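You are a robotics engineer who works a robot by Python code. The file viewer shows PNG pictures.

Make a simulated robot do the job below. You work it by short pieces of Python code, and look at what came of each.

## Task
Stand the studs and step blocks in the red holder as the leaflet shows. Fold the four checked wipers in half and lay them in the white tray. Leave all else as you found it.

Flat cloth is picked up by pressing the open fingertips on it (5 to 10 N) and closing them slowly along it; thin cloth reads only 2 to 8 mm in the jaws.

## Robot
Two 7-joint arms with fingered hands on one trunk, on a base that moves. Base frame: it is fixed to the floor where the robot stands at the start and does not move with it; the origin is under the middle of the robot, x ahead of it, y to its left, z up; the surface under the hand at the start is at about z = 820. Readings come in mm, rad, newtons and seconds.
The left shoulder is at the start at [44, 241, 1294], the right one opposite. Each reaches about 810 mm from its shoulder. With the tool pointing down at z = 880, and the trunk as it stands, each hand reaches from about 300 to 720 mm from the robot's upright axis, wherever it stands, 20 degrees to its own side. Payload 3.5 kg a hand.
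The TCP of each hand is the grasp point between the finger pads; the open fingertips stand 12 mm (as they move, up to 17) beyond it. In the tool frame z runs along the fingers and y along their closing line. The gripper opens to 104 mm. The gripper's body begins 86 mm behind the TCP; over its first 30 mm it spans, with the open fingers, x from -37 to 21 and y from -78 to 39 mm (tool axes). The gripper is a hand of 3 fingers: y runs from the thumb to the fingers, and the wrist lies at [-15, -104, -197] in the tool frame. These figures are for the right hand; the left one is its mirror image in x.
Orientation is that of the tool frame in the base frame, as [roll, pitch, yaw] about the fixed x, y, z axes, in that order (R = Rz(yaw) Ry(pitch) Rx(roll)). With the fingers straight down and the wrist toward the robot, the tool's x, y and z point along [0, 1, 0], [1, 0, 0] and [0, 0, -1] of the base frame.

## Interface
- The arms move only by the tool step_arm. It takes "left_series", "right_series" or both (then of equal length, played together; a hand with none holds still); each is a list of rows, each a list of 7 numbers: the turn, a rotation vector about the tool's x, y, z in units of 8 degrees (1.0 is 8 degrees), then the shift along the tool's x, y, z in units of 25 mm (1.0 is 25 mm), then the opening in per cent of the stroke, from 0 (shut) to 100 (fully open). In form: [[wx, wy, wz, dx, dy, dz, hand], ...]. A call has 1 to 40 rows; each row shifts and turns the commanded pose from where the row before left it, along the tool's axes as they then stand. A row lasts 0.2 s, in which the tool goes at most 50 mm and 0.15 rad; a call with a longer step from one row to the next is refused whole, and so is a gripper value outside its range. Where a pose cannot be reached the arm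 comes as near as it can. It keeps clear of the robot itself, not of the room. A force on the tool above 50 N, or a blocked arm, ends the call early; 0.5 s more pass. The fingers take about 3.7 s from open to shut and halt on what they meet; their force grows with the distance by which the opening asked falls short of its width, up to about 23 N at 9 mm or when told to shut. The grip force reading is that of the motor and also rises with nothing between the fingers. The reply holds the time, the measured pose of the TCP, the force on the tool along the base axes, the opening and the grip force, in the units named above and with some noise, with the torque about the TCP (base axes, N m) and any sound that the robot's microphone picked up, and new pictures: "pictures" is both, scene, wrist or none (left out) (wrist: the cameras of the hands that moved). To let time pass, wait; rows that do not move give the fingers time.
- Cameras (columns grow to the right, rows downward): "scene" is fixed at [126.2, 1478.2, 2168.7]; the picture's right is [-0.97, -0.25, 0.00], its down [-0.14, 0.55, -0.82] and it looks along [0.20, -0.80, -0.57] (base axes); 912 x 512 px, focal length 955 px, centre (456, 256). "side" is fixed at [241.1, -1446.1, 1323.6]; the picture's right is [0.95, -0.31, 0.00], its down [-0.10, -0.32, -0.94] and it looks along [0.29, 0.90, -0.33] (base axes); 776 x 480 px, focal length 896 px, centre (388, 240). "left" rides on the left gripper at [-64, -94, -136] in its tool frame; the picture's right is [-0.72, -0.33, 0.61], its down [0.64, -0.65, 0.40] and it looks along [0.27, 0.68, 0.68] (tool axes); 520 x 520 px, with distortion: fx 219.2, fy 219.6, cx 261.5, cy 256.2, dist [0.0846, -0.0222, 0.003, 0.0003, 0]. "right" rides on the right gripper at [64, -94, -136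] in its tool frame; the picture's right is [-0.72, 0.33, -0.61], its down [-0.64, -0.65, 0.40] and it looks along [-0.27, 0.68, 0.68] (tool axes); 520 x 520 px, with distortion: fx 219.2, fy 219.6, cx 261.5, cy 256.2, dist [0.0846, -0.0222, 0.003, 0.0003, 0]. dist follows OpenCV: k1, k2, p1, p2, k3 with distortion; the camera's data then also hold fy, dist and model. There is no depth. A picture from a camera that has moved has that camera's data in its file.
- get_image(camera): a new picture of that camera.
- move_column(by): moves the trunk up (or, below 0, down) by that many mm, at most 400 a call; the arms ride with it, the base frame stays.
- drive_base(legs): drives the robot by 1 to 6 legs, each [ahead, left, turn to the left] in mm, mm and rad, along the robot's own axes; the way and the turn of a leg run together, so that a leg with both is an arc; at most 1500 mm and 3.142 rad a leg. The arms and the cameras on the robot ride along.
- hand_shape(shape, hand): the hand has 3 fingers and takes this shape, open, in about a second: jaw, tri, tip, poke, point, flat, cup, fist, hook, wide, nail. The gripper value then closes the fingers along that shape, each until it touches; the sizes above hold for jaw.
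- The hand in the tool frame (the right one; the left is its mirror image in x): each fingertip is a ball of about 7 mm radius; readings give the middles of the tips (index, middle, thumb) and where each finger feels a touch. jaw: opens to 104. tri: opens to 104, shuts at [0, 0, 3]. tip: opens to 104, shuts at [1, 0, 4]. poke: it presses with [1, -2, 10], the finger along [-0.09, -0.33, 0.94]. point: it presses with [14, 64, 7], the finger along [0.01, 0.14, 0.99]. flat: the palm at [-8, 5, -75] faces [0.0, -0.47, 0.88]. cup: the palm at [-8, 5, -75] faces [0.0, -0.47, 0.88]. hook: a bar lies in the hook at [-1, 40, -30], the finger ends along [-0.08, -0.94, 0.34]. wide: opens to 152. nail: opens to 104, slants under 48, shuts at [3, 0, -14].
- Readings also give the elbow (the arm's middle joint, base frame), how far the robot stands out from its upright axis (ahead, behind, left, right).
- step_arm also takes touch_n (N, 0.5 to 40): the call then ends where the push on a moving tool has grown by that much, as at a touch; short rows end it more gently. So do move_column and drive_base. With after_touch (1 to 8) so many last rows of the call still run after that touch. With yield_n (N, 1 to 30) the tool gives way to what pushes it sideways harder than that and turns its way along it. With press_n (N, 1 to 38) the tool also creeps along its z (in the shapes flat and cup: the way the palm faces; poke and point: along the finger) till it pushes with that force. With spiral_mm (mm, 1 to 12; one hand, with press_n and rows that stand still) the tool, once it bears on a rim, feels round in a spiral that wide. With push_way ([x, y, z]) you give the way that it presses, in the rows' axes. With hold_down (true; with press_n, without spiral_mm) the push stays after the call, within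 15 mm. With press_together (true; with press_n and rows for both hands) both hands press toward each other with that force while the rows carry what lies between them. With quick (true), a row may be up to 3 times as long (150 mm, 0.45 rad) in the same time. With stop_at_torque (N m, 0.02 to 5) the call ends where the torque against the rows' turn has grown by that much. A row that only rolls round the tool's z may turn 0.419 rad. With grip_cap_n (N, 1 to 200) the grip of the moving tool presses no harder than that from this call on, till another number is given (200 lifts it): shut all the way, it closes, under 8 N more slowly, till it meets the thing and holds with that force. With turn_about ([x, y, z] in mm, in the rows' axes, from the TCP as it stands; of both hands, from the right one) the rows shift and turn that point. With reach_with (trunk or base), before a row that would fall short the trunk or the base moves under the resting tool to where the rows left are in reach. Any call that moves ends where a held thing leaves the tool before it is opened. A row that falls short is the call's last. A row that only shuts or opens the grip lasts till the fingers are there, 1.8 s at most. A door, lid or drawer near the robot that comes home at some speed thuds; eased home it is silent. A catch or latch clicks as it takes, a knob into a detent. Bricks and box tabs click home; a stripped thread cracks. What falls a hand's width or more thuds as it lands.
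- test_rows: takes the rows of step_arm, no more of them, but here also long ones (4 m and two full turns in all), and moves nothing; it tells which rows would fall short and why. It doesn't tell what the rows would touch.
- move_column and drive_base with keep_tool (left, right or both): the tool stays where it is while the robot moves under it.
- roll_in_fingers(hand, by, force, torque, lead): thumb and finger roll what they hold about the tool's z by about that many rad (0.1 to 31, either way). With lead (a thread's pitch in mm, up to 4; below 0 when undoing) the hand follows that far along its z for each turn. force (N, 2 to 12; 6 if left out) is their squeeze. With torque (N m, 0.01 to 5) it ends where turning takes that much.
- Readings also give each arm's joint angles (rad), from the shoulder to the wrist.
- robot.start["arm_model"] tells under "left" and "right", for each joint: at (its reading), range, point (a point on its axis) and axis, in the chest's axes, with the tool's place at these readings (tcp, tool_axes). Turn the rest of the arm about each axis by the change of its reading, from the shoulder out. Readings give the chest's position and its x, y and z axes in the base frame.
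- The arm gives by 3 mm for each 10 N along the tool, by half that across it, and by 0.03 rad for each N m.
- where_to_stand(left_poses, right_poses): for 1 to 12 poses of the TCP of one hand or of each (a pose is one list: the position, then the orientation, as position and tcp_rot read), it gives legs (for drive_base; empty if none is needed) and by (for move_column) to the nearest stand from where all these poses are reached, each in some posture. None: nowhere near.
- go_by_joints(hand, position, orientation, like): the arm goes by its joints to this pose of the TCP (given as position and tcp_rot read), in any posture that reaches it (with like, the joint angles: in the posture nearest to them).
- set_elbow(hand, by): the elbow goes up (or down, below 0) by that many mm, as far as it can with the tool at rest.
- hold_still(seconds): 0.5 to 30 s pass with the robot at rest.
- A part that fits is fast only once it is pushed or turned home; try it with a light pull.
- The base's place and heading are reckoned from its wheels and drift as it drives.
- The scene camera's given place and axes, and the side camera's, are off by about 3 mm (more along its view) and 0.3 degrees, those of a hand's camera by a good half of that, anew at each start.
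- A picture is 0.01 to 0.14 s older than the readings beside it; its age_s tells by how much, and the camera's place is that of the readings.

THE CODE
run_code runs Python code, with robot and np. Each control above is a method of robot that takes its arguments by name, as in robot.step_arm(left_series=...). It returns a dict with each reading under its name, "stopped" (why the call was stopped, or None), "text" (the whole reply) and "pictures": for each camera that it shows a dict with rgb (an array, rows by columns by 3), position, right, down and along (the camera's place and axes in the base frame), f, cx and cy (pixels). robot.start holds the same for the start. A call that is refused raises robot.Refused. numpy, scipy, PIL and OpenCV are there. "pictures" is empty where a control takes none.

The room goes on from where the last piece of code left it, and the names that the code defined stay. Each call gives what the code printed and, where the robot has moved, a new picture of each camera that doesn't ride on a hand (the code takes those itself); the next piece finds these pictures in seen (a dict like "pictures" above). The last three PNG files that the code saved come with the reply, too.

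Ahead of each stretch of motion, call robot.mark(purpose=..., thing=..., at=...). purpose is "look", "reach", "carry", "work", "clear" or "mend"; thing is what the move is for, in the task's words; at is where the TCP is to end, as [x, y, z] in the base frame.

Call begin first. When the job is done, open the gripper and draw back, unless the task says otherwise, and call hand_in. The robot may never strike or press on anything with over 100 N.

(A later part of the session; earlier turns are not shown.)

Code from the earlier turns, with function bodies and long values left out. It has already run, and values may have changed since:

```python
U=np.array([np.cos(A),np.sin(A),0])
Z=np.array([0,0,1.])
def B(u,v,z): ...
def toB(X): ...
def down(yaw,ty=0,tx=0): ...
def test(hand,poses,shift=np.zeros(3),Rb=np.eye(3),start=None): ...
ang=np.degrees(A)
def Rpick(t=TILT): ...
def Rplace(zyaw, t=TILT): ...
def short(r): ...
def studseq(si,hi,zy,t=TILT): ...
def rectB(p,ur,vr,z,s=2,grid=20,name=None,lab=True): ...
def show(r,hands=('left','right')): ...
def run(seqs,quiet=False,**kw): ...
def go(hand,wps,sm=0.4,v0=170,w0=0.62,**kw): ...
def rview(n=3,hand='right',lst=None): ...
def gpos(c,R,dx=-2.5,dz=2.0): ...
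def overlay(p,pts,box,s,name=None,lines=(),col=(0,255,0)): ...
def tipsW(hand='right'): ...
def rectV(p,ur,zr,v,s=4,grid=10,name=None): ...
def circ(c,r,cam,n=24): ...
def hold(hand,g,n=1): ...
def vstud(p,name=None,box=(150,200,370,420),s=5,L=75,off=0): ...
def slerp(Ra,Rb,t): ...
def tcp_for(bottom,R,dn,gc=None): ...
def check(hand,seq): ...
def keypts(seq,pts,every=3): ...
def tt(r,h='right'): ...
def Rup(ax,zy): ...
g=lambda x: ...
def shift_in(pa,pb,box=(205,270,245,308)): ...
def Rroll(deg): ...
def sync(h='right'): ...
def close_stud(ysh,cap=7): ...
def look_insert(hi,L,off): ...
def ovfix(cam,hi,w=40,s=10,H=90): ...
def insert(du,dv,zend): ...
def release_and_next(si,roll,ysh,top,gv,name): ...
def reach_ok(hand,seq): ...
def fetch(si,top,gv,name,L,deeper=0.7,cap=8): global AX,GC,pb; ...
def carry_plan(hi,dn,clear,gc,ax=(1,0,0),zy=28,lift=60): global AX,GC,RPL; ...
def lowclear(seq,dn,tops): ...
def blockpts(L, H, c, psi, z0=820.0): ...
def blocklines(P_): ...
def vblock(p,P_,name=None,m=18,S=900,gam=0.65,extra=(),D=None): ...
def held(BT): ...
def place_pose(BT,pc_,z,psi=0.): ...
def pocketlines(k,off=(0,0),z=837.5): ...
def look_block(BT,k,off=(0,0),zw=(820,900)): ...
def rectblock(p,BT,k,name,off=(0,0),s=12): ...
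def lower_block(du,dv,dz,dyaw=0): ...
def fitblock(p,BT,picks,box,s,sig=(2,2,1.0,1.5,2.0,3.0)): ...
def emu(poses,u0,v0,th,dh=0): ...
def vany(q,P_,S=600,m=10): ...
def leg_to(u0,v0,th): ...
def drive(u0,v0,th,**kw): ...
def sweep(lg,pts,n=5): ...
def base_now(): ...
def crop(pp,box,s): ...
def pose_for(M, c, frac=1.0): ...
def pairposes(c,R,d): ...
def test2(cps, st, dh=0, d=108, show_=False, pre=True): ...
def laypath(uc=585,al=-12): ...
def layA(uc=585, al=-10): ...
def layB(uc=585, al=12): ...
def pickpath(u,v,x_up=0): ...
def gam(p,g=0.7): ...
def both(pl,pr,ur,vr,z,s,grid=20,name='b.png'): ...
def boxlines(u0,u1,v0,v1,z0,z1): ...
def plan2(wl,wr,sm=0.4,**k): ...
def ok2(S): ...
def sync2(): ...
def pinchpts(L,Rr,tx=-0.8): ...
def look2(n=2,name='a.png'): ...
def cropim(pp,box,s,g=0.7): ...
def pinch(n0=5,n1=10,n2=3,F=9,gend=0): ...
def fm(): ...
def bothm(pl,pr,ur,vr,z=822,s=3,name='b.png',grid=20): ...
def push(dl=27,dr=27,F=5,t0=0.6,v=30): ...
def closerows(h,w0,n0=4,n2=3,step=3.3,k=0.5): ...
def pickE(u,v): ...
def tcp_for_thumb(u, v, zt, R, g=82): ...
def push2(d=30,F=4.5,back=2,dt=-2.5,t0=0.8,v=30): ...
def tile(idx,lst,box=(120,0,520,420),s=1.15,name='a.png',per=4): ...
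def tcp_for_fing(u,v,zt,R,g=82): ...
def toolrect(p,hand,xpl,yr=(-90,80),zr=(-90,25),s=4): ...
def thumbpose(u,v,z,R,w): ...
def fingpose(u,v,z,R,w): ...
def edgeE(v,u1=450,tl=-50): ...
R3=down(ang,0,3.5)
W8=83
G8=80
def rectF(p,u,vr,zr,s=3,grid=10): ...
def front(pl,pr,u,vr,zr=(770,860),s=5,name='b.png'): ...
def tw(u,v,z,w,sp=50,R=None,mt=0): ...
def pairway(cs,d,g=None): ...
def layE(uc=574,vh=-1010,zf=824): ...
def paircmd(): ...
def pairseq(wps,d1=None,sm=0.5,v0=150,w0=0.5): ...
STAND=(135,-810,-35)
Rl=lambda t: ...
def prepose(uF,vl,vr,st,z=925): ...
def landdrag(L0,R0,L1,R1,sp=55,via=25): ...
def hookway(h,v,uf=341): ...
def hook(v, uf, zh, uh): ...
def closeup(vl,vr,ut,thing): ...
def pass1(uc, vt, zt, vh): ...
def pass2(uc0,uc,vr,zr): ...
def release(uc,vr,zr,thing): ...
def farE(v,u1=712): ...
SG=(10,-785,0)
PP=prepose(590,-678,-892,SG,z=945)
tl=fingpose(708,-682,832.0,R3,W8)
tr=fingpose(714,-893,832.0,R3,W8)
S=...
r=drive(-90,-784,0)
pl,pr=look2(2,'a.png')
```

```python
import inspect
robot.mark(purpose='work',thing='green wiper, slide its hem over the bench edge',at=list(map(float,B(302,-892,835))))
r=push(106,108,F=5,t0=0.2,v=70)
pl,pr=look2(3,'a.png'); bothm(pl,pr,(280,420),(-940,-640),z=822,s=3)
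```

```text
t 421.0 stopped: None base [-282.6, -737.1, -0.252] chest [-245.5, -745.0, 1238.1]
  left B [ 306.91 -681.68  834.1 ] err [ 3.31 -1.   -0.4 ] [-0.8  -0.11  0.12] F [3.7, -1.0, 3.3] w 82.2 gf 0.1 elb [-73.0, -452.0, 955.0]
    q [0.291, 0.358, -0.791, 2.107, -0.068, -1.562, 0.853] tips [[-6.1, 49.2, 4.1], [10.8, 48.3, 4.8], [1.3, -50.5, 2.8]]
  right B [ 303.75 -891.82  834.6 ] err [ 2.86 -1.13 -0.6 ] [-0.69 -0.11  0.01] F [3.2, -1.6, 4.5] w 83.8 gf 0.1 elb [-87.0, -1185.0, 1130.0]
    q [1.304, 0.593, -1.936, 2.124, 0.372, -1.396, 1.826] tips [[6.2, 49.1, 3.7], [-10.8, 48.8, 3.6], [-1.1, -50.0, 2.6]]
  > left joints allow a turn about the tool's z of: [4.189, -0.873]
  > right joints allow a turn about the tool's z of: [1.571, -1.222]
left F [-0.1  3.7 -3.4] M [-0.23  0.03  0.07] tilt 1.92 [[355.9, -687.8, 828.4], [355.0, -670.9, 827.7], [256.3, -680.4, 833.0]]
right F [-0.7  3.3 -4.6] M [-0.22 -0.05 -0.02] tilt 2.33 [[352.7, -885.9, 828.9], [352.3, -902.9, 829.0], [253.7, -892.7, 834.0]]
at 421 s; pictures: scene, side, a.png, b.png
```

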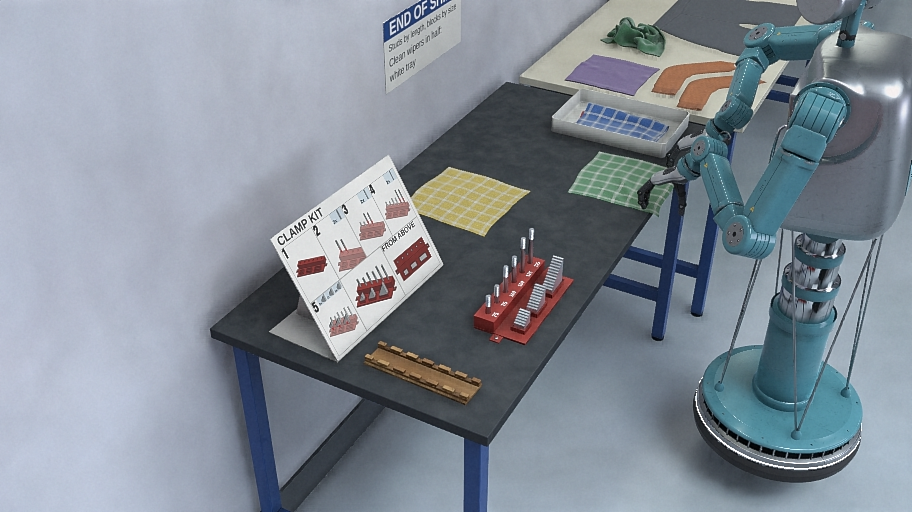

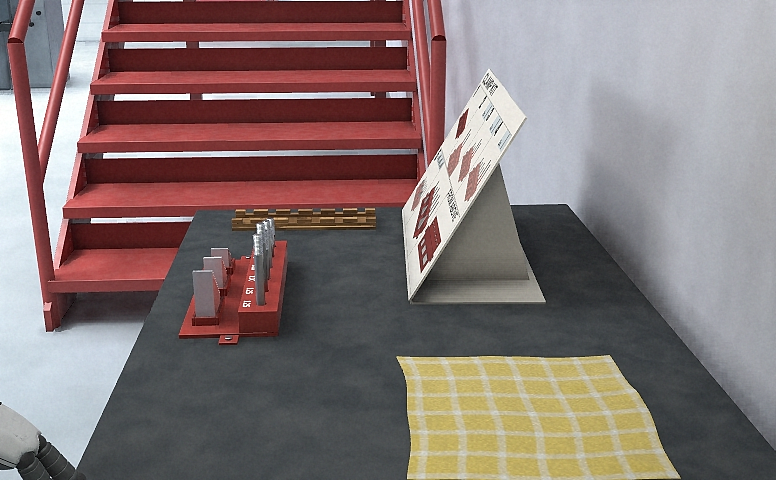

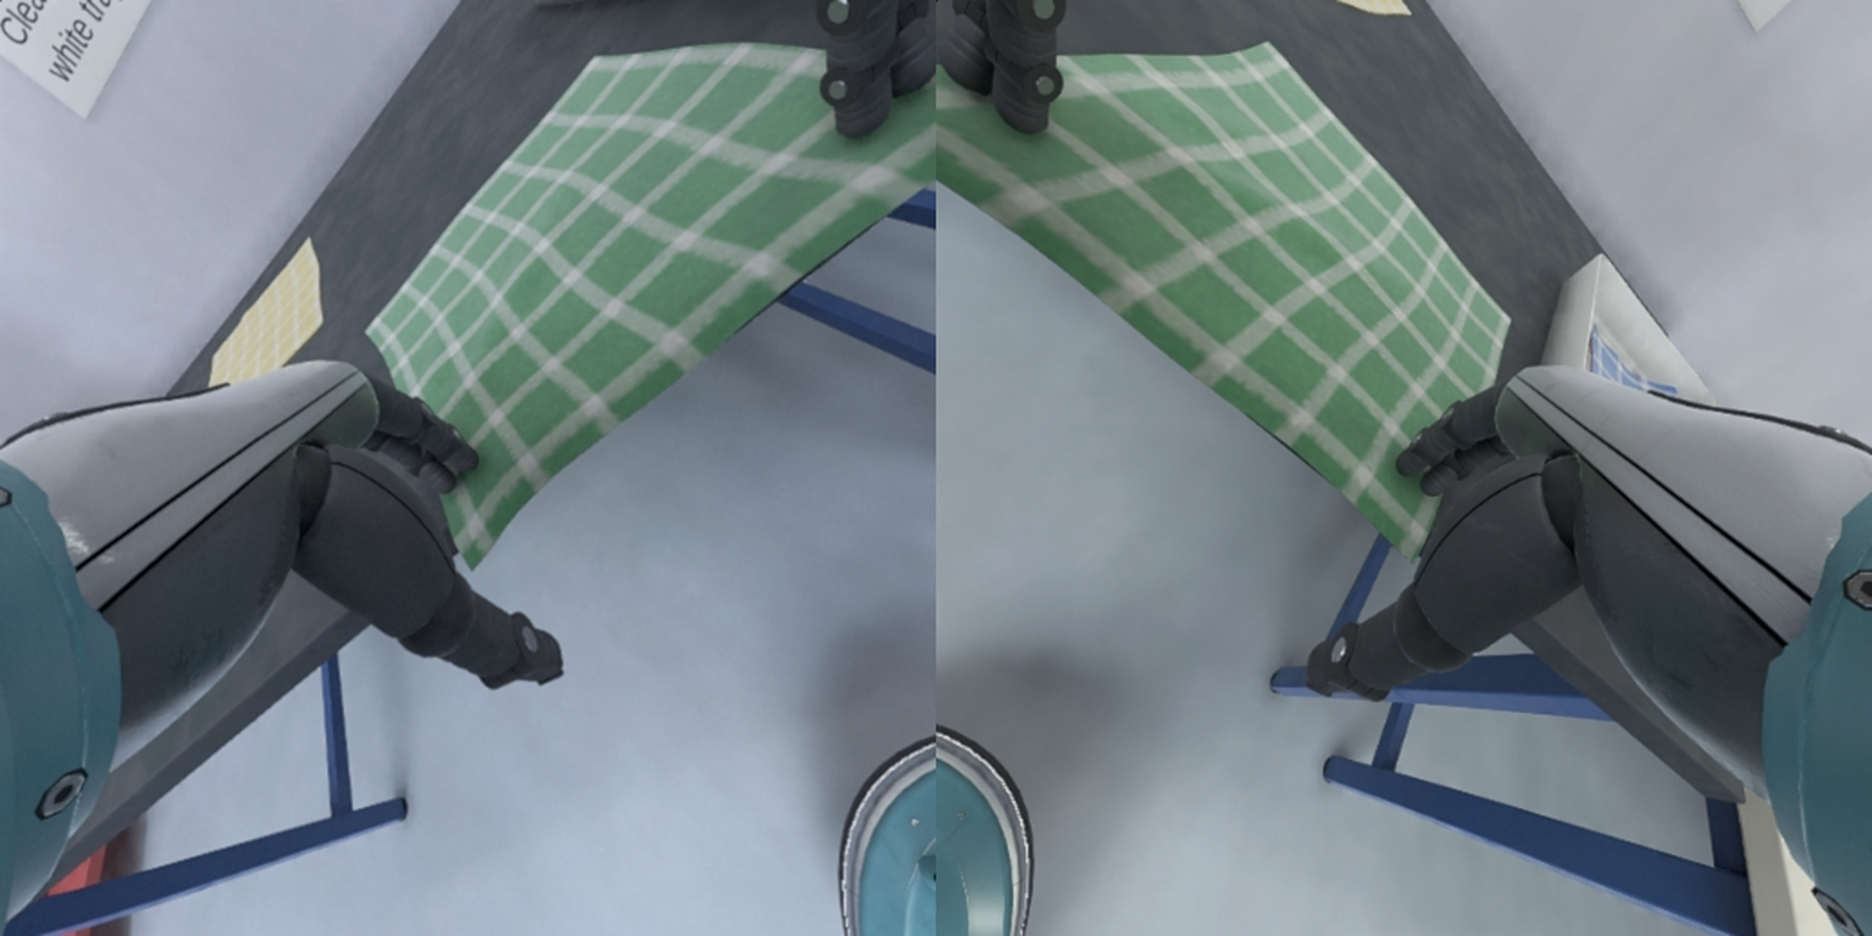

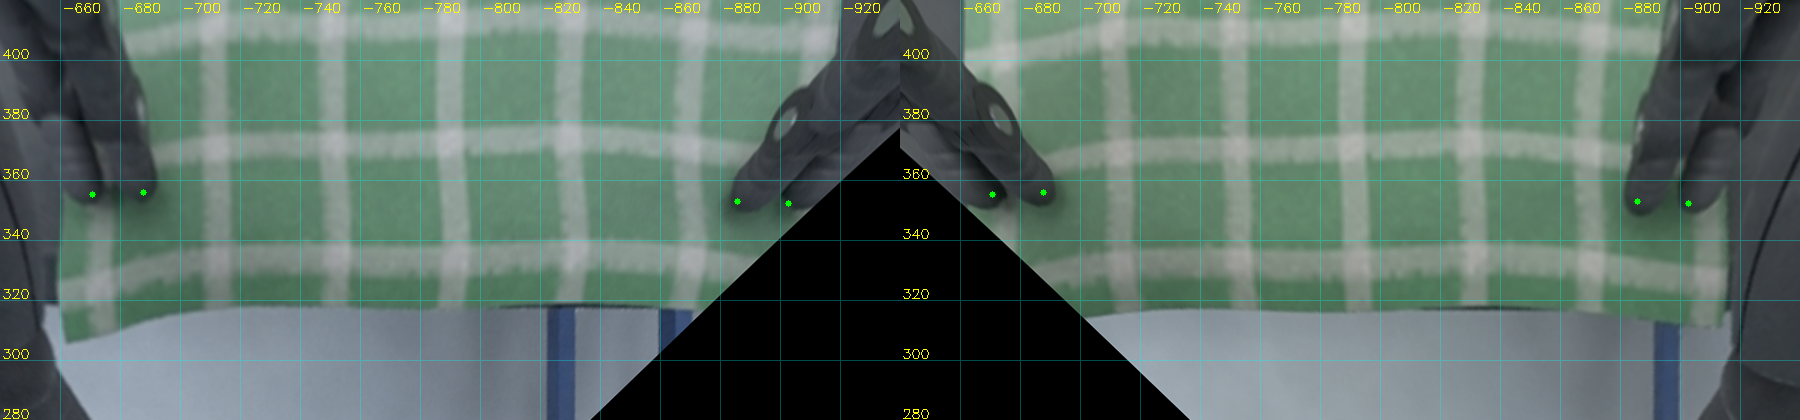

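```python
r=push(4,7,F=5,t0=0.2,v=30)
pl,pr=look2(3,'a.png'); bothm(pl,pr,(280,420),(-940,-640),z=822,s=3)
```

```text
t 422.4 stopped: None base [-282.6, -737.1, -0.252] chest [-245.5, -744.9, 1238.1]
  left B [ 302.86 -682.    834.1 ] err [-0.13 -0.3   0.  ] [-0.   -0.   -0.11] F [3.1, -0.9, 5.1] w 83.5 gf 0.0 elb [-75.0, -451.0, 955.0]
    q [0.283, 0.358, -0.796, 2.117, -0.079, -1.567, 0.857] tips [[-6.1, 49.2, 4.1], [10.9, 50.0, 4.2], [1.3, -50.5, 2.8]]
  right B [ 297.9  -891.57  834.2 ] err [ 1.17 -0.08 -0.4 ] [-0.23  0.    0.  ] F [4.0, -1.8, 5.0] w 83.5 gf 0.1 elb [-89.0, -1185.0, 1128.0]
    q [1.293, 0.593, -1.939, 2.142, 0.358, -1.415, 1.836] tips [[6.2, 49.1, 3.7], [-10.2, 48.8, 4.3], [-1.1, -50.0, 2.6]]
  > left joints allow a turn about the tool's z of: [4.363, -0.873]
  > right joints allow a turn about the tool's z of: [1.571, -1.222]
left F [-0.1  3.1 -5.2] M [-0.32  0.09  0.01] tilt 1.92 [[351.9, -688.0, 828.4], [352.7, -671.0, 828.2], [252.3, -680.8, 833.0]]
right F [-0.7  4.1 -5.2] M [-0.27  0.01 -0.07] tilt 2.1 [[346.9, -885.6, 828.7], [346.5, -902.0, 828.1], [247.8, -892.4, 833.4]]
at 422 s; pictures: scene, side, a.png, b.png
```

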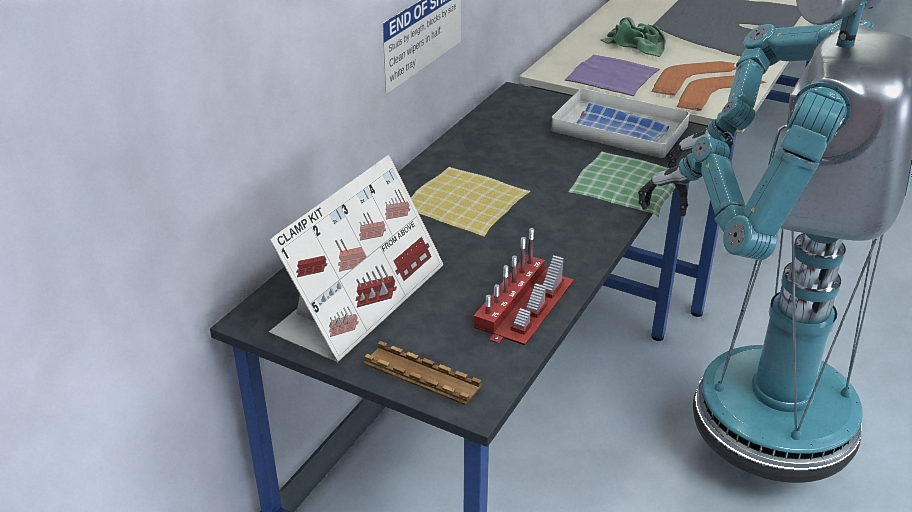

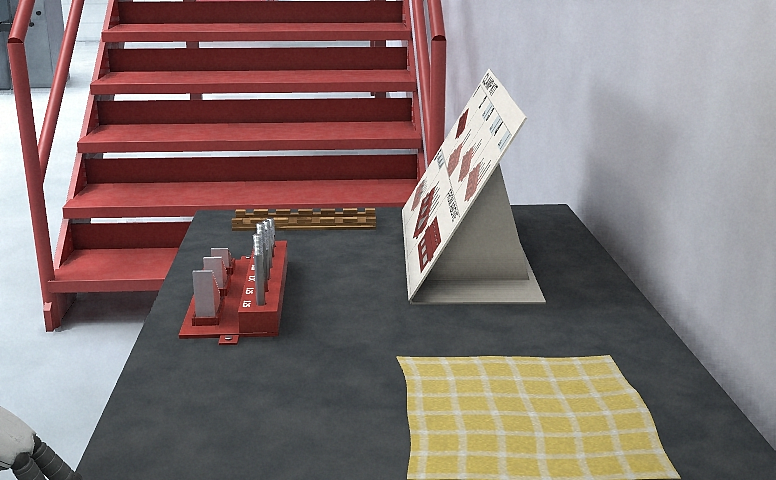

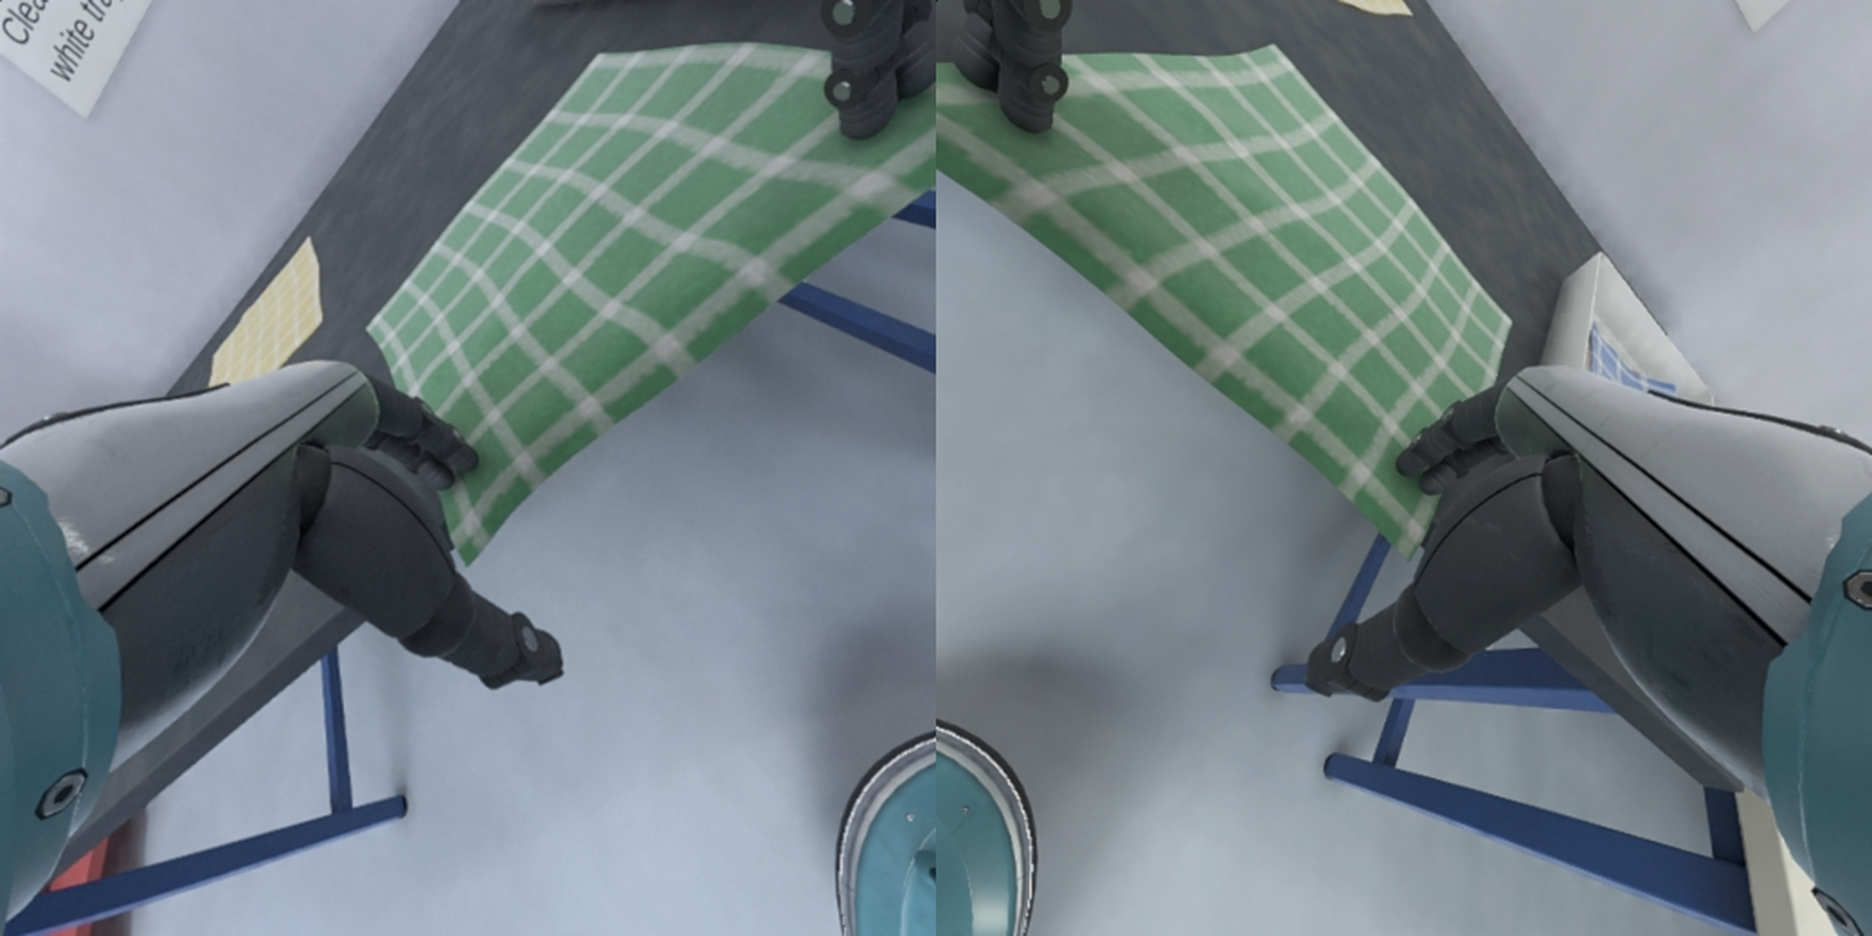

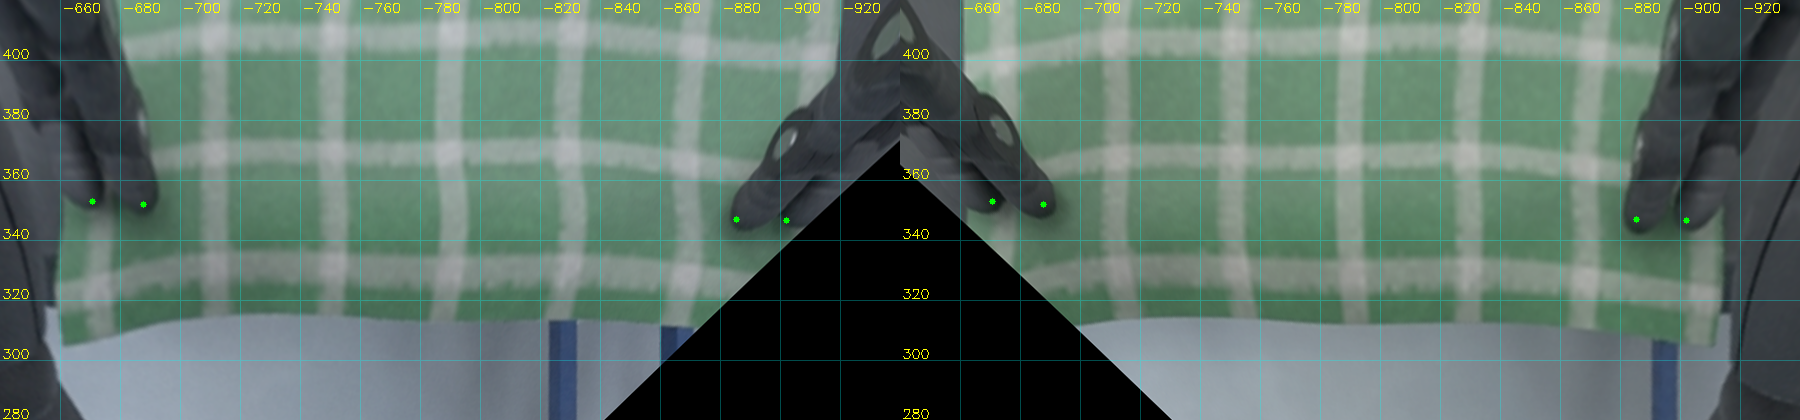

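```python
vl,vr=-681,-892
sync2()
robot.mark(purpose='reach',thing='green wiper, thumbs under the near corners',at=list(map(float,hookway('right',vr)[-1][0])))
S=plan2(hookway('left',vl),hookway('right',vr))
if ok2(S):
    r=run(S); fm()
    pl,pr=look2(3,'a.png'); front(pl,pr,316,(-940,-640))
```

```text
t 425.3 stopped: None base [-282.6, -737.1, -0.252] chest [-245.5, -744.9, 1238.1]
  left B [ 317.22 -681.19  810.6 ] err [-3.21  0.63 -3.99] [0.9  0.16 0.1 ] F [1.5, 4.0, 0.5] w 50.2 gf 0.1 elb [-147.0, -426.0, 948.0]
    q [0.038, 0.396, -1.052, 1.613, -1.689, -1.107, 1.983] tips [[-6.7, 31.1, 3.5], [10.9, 31.5, 3.7], [-0.3, -33.1, 2.8]]
  right B [ 316.91 -890.8   812.1 ] err [-3.16  2.05 -2.49] [ 0.9   0.09 -0.12] F [-1.1, 2.9, -1.1] w 49.6 gf 0.1 elb [-167.0, -1125.0, 997.0]
    q [0.709, 0.45, -1.991, 1.632, -1.101, -1.745, 2.105] tips [[6.3, 32.1, 4.1], [-11.4, 31.9, 4.4], [0.1, -33.3, 3.0]]
  > left joints allow a turn about the tool's z of: [4.887, -1.222]
  > right joints allow a turn about the tool's z of: [1.92, -4.887]
left F [4.2 0.7 0.1] M [ 0.08 -0.55  0.35] tilt -57.1 [[337.1, -687.9, 834.8], [337.4, -670.3, 835.1], [301.6, -681.4, 781.3]]
right F [ 2.5 -1.9 -0.9] M [-0.17 -0.32  0.08] tilt -57.1 [[337.8, -884.4, 836.8], [338.0, -902.1, 836.5], [301.3, -890.8, 782.5]]
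at 425 s; pictures: scene, side, a.png, b.png
```

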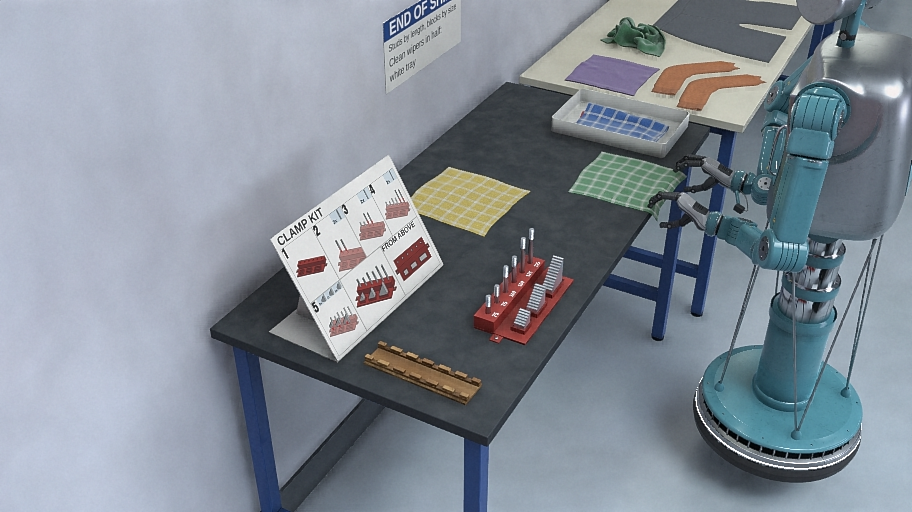

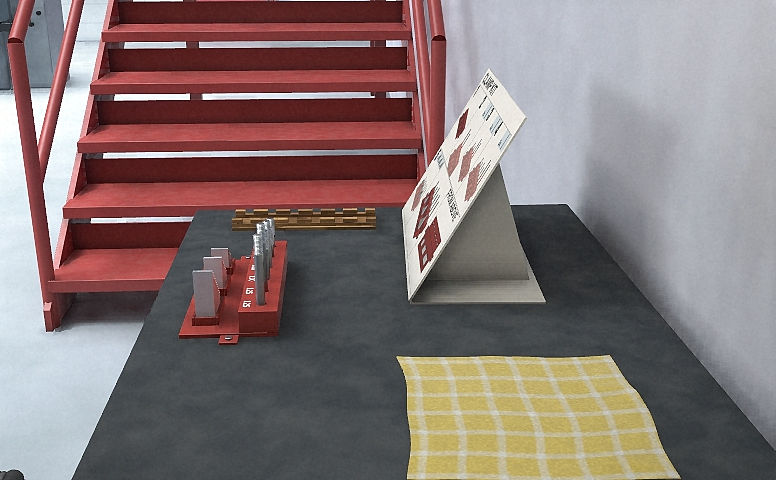

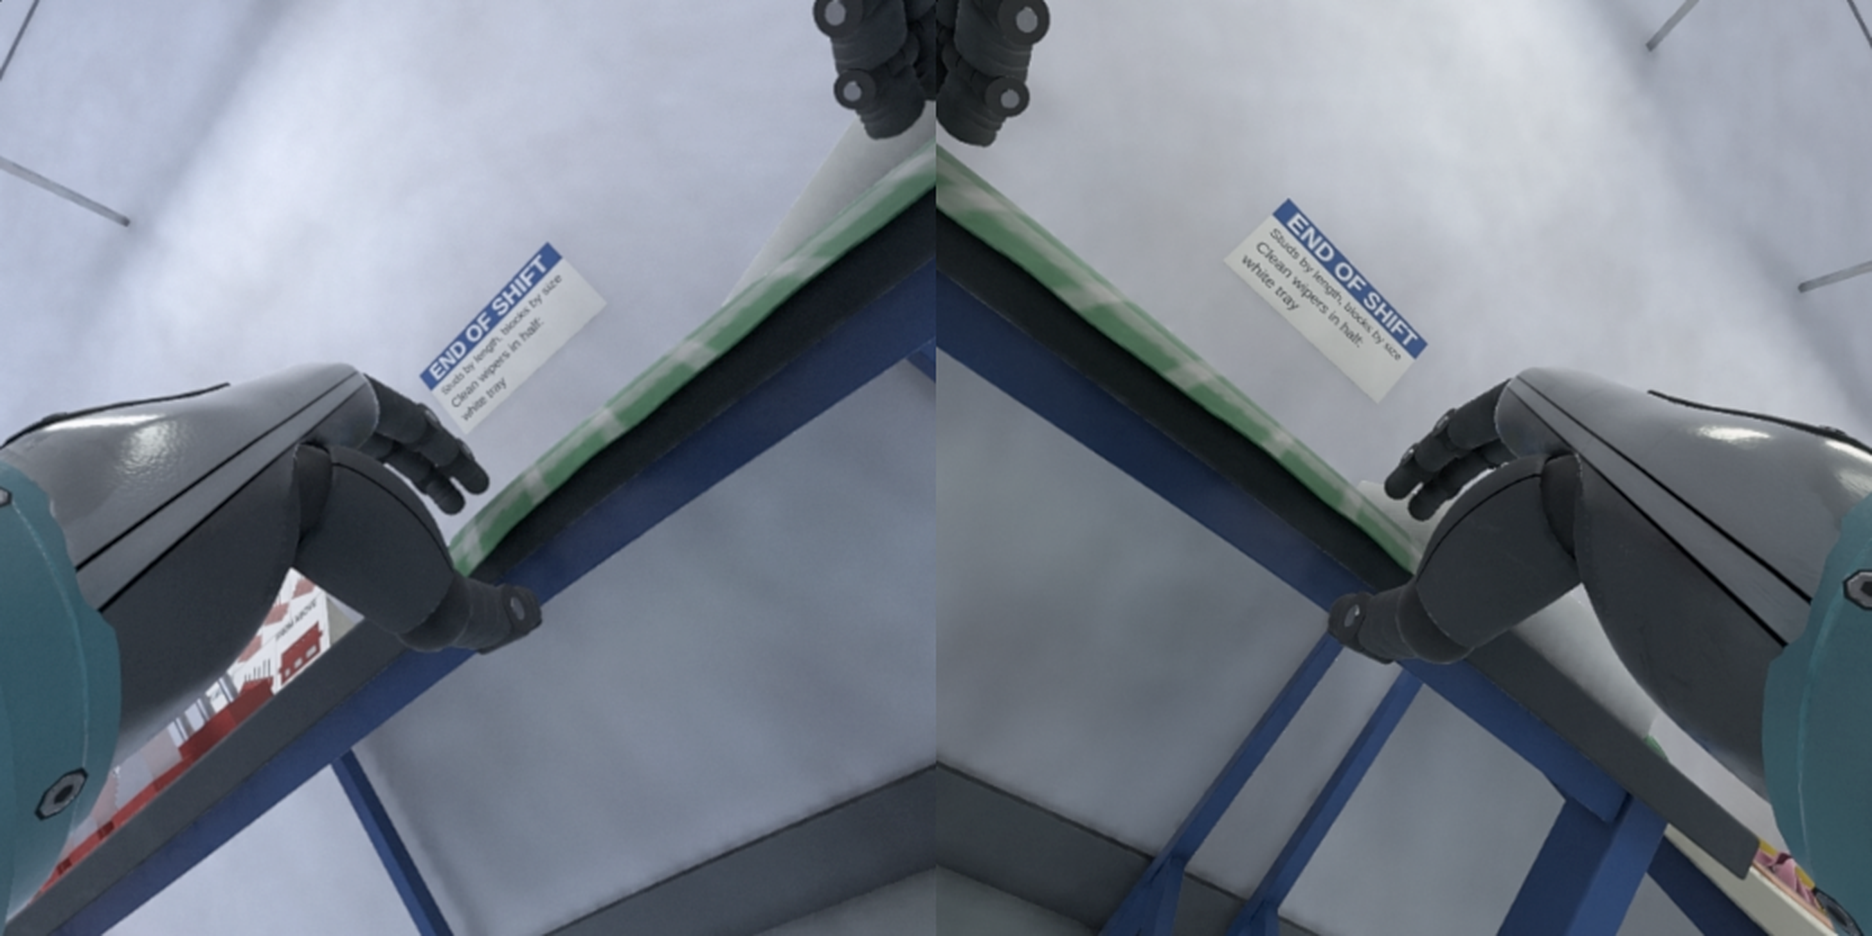

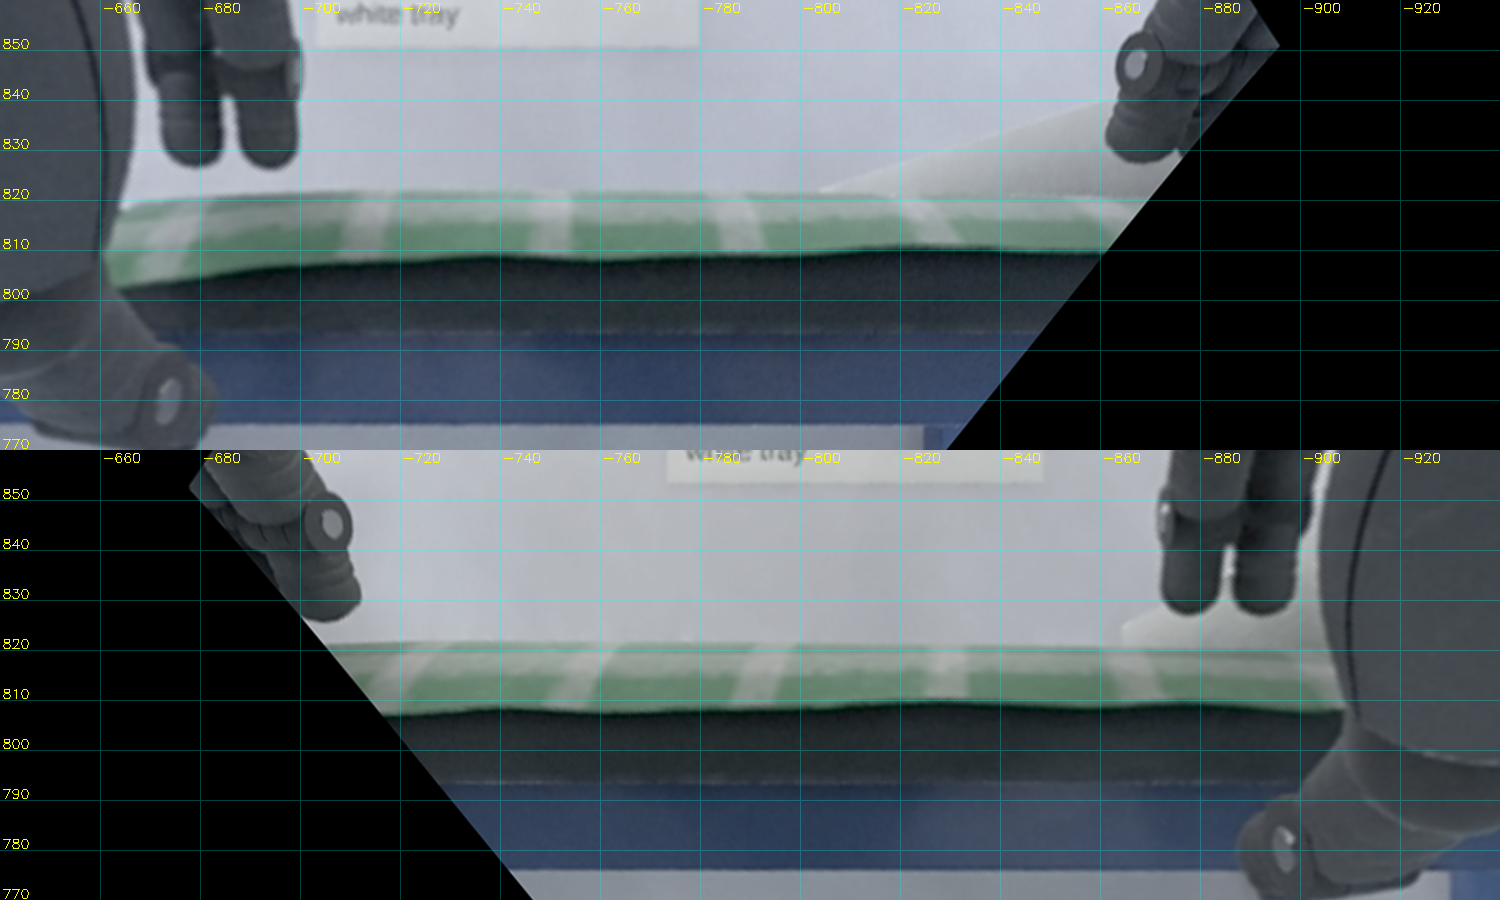

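```python
sync2(); fm()
S=plan2(hook(vl,337,805,320),hook(vr,337,808,320),sm=0.2)
if ok2(S):
    r=run(S); fm()
    pl,pr=look2(3,'a.png'); front(pl,pr,318,(-940,-640))
```

```text
left F [4.2 0.7 0.1] M [ 0.08 -0.55  0.35] tilt -57.1 [[337.1, -687.9, 834.8], [337.4, -670.3, 835.1], [301.6, -681.4, 781.3]]
right F [ 2.5 -1.9 -0.9] M [-0.17 -0.32  0.08] tilt -57.1 [[337.8, -884.4, 836.8], [338.0, -902.1, 836.5], [301.3, -890.8, 782.5]]
t 427.3 stopped: None base [-282.6, -737.1, -0.252] chest [-245.6, -744.8, 1238.1]
  left B [ 333.75 -680.03  842.4 ] err [0.18 0.96 0.41] [ 0.33  0.04 -0.09] F [2.4, 4.1, 0.7] w 32.0 gf 0.1 elb [-141.0, -421.0, 950.0]
    q [0.049, 0.415, -1.014, 1.724, -1.627, -1.061, 1.881] tips [[-6.5, 22.1, 3.3], [11.2, 24.6, 3.8], [0.2, -23.1, 3.8]]
  right B [ 333.73 -892.76  841.8 ] err [-0.27 -0.72 -0.19] [-0.07  0.3   0.22] F [-1.3, 2.6, -2.2] w 31.7 gf 2.6 elb [-161.0, -1139.0, 1009.0]
    q [0.757, 0.496, -1.958, 1.728, -1.096, -1.726, 2.053] tips [[6.4, 20.0, 2.9], [-10.8, 22.7, 3.8], [0.2, -21.2, 2.0]]
  > left joints allow a turn about the tool's z of: [4.887, -1.222]
  > right joints allow a turn about the tool's z of: [2.094, -4.887]
left F [4.6 1.3 0.7] M [ 0.1  -0.61  0.38] tilt -57.67 [[348.4, -686.5, 859.3], [350.1, -668.8, 861.1], [324.6, -679.9, 820.8]]
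right F [ 2.2 -2.9 -0.4] M [-0.33 -0.26  0.08] tilt -58.07 [[346.8, -886.4, 857.3], [349.0, -903.6, 859.0], [324.2, -892.5, 822.8]]
at 428 s; pictures: scene, side, a.png, b.png
```

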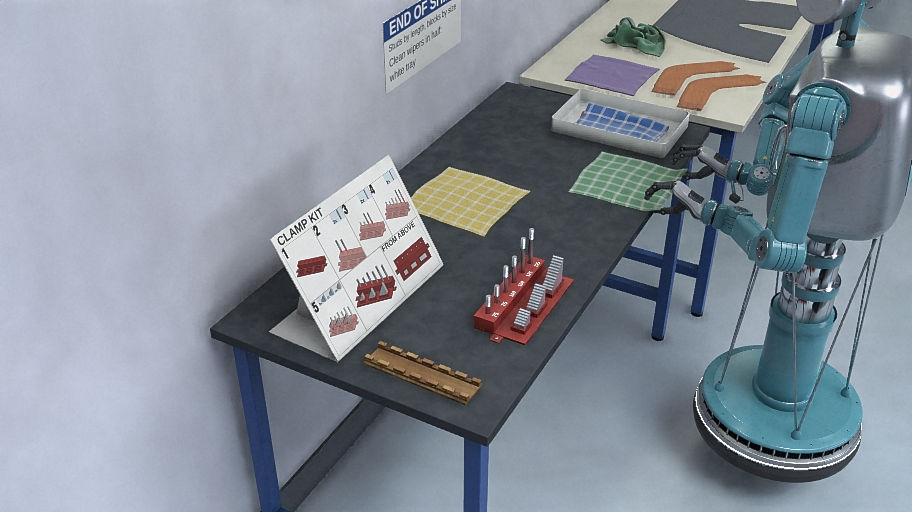

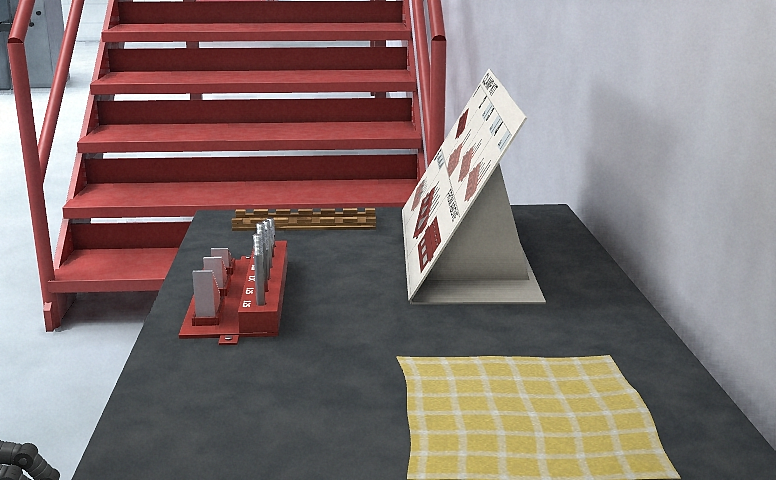

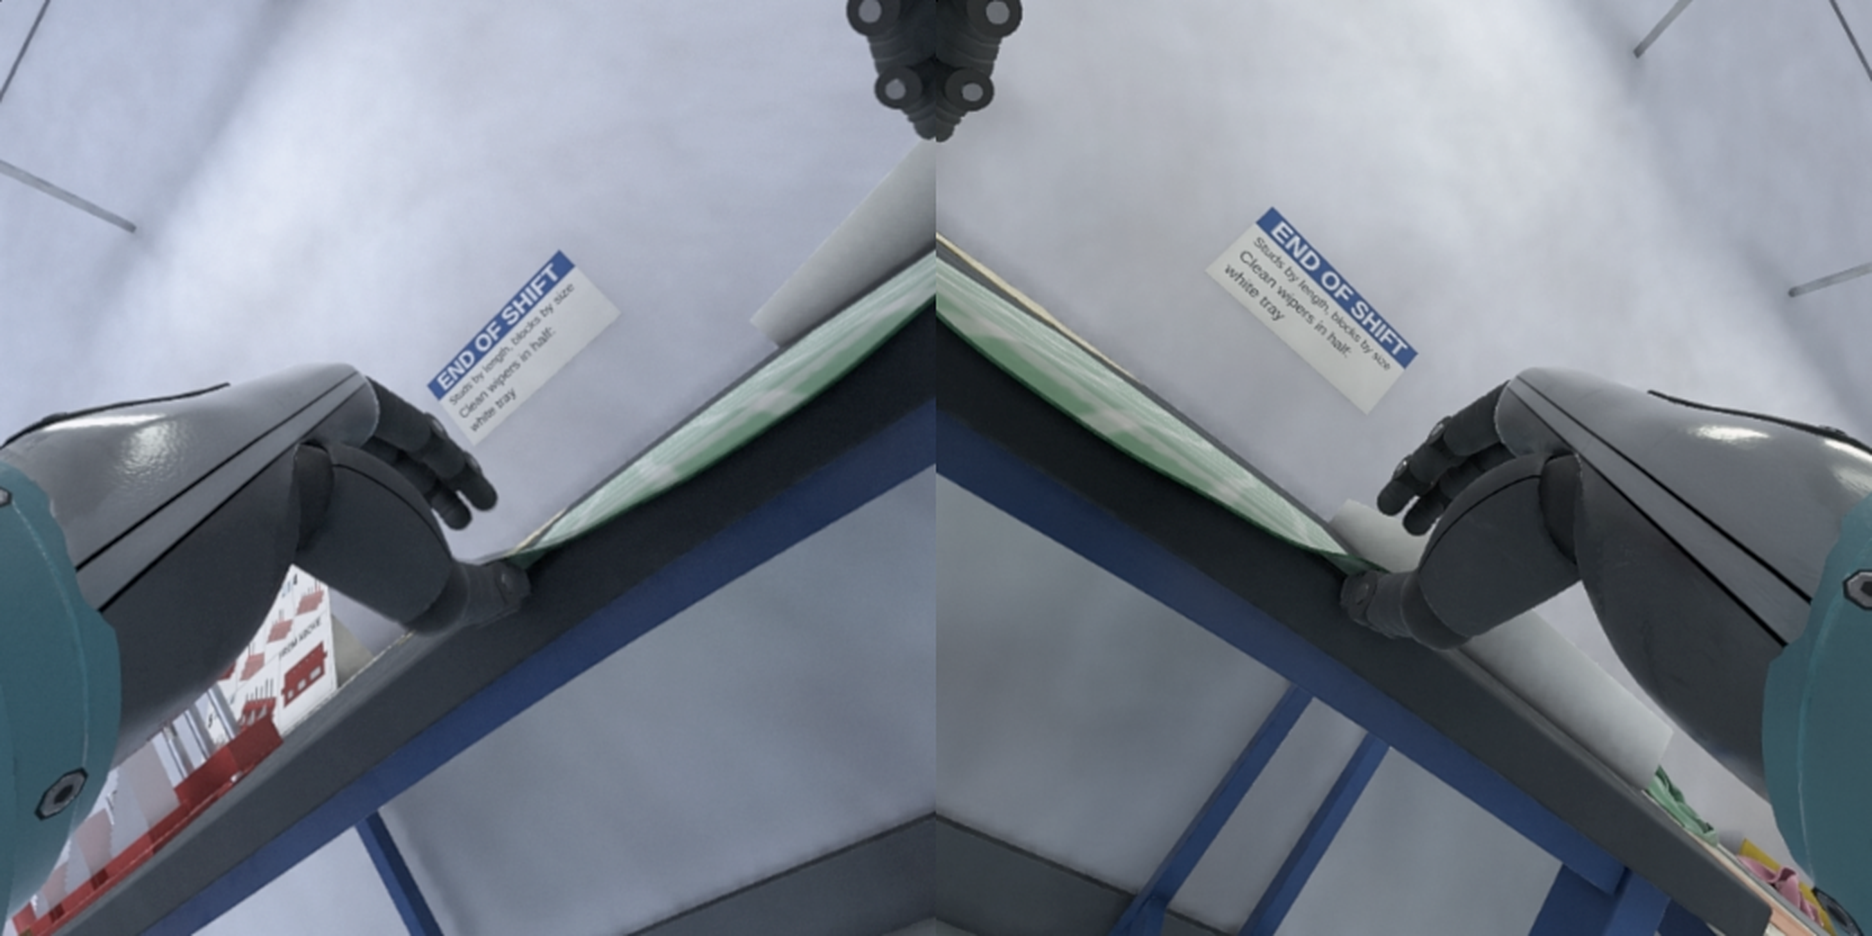

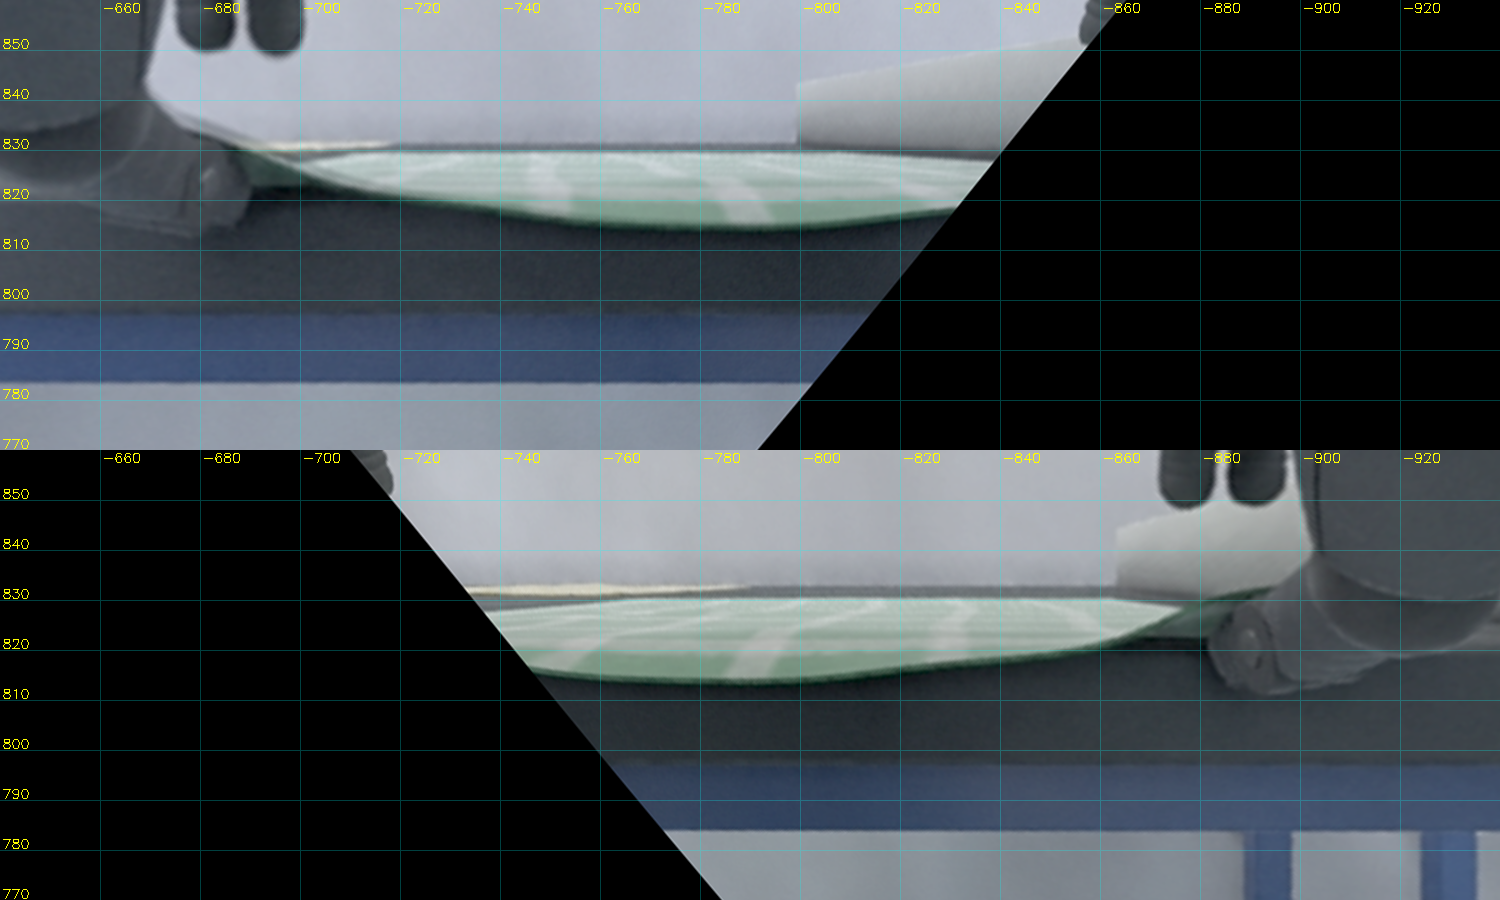

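```python
r=closeup(vl,vr,324,'green wiper')
vc=(vl+vr)/2; dd=abs(vl-vr)/2-0.5
e=emu(layE()[:1],*STAND)[0]
print(toB(e[0]))
robot.mark(purpose='carry',thing='green wiper, lift it by its near corners',at=list(map(float,pairposes(e[0],e[1],dd)['right'][0])))
S=pairseq([(B(330,vc,860),down(ang,0,-55),None,70),(B(368,vc,935),down(ang,0,-42),None,110)],d1=dd,sm=0.4)
if ok2(S):
    r=run(S); fm()
    pl,pr=look2(3,'a.png')
```

```text
t 430.1 stopped: None base [-282.6, -737.1, -0.252] chest [-245.5, -744.9, 1238.1]
  left B [ 326.26 -680.62  832.  ] err [0.48 0.27 0.23] [ 0.21  0.04 -0.09] F [2.6, 3.1, 1.5] w 0.0 gf 11.7 elb [-144.0, -422.0, 949.0]
    q [0.042, 0.41, -1.028, 1.689, -1.658, -1.08, 1.922] tips [[-5.7, 4.7, 5.0], [10.6, 0.1, 4.1], [-0.3, -8.2, 4.4]]
  right B [ 326.33 -892.5   831.7 ] err [ 0.33 -0.6  -0.07] [-0.07  0.3   0.22] F [0.1, 2.2, -0.4] w 0.0 gf 11.9 elb [-166.0, -1134.0, 1003.0]
    q [0.73, 0.483, -1.963, 1.695, -1.114, -1.733, 2.07] tips [[6.7, 2.3, 3.8], [-10.8, 4.9, 5.2], [0.4, -9.9, 3.5]]
  > left joints allow a turn about the tool's z of: [4.887, -1.222]
  > right joints allow a turn about the tool's z of: [2.094, -4.887]
left F [3.6 2.2 0.7] M [ 0.2  -0.52  0.33] tilt -57.79 [[333.0, -686.3, 833.3], [329.8, -670.0, 829.9], [325.6, -680.9, 822.7]]
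right F [ 2.2 -0.6 -0.2] M [-0.19 -0.23  0.02] tilt -58.07 [[330.8, -885.8, 831.7], [333.4, -903.3, 833.0], [324.1, -892.0, 821.4]]
[ 381.82 -692.71 1150.  ]
t 432.5 stopped: None base [-282.6, -737.1, -0.252] chest [-245.4, -744.9, 1237.7]
  left B [ 367.64 -681.31  935.5 ] err [-0.3   0.27  0.5 ] [-0.2  -0.27  0.04] F [1.6, 1.9, 0.6] w 0.0 gf 12.6 elb [-109.0, -427.0, 952.0]
    q [0.154, 0.414, -0.859, 2.185, -0.855, -1.1, 1.11] tips [[-5.4, 5.1, 5.0], [10.6, 0.1, 4.1], [0.1, -8.2, 4.2]]
  right B [ 367.98 -892.61  935.3 ] err [-0.3  -1.07  0.3 ] [-0.09  0.15  0.18] F [-0.9, 2.7, -1.7] w 0.0 gf 11.8 elb [-137.0, -1185.0, 1067.0]
    q [0.983, 0.644, -1.761, 2.196, -0.609, -1.635, 1.714] tips [[6.9, 2.3, 4.7], [-11.0, 1.7, 3.8], [-0.1, -8.8, 4.3]]
  > left joints allow a turn about the tool's z of: [5.585, -0.698]
  > right joints allow a turn about the tool's z of: [1.571, -1.92]
left F [2.2 1.2 0.3] M [ 0.11 -0.41  0.27] tilt -42.2 [[374.8, -686.7, 935.2], [370.5, -670.7, 932.5], [364.4, -681.2, 926.9]]
right F [ 2.4 -2.3  0.2] M [-0.29 -0.23  0.04] tilt -42.09 [[372.8, -885.7, 933.4], [371.8, -903.6, 933.6], [364.3, -892.7, 926.2]]
at 432 s; pictures: scene, side, a.png
```

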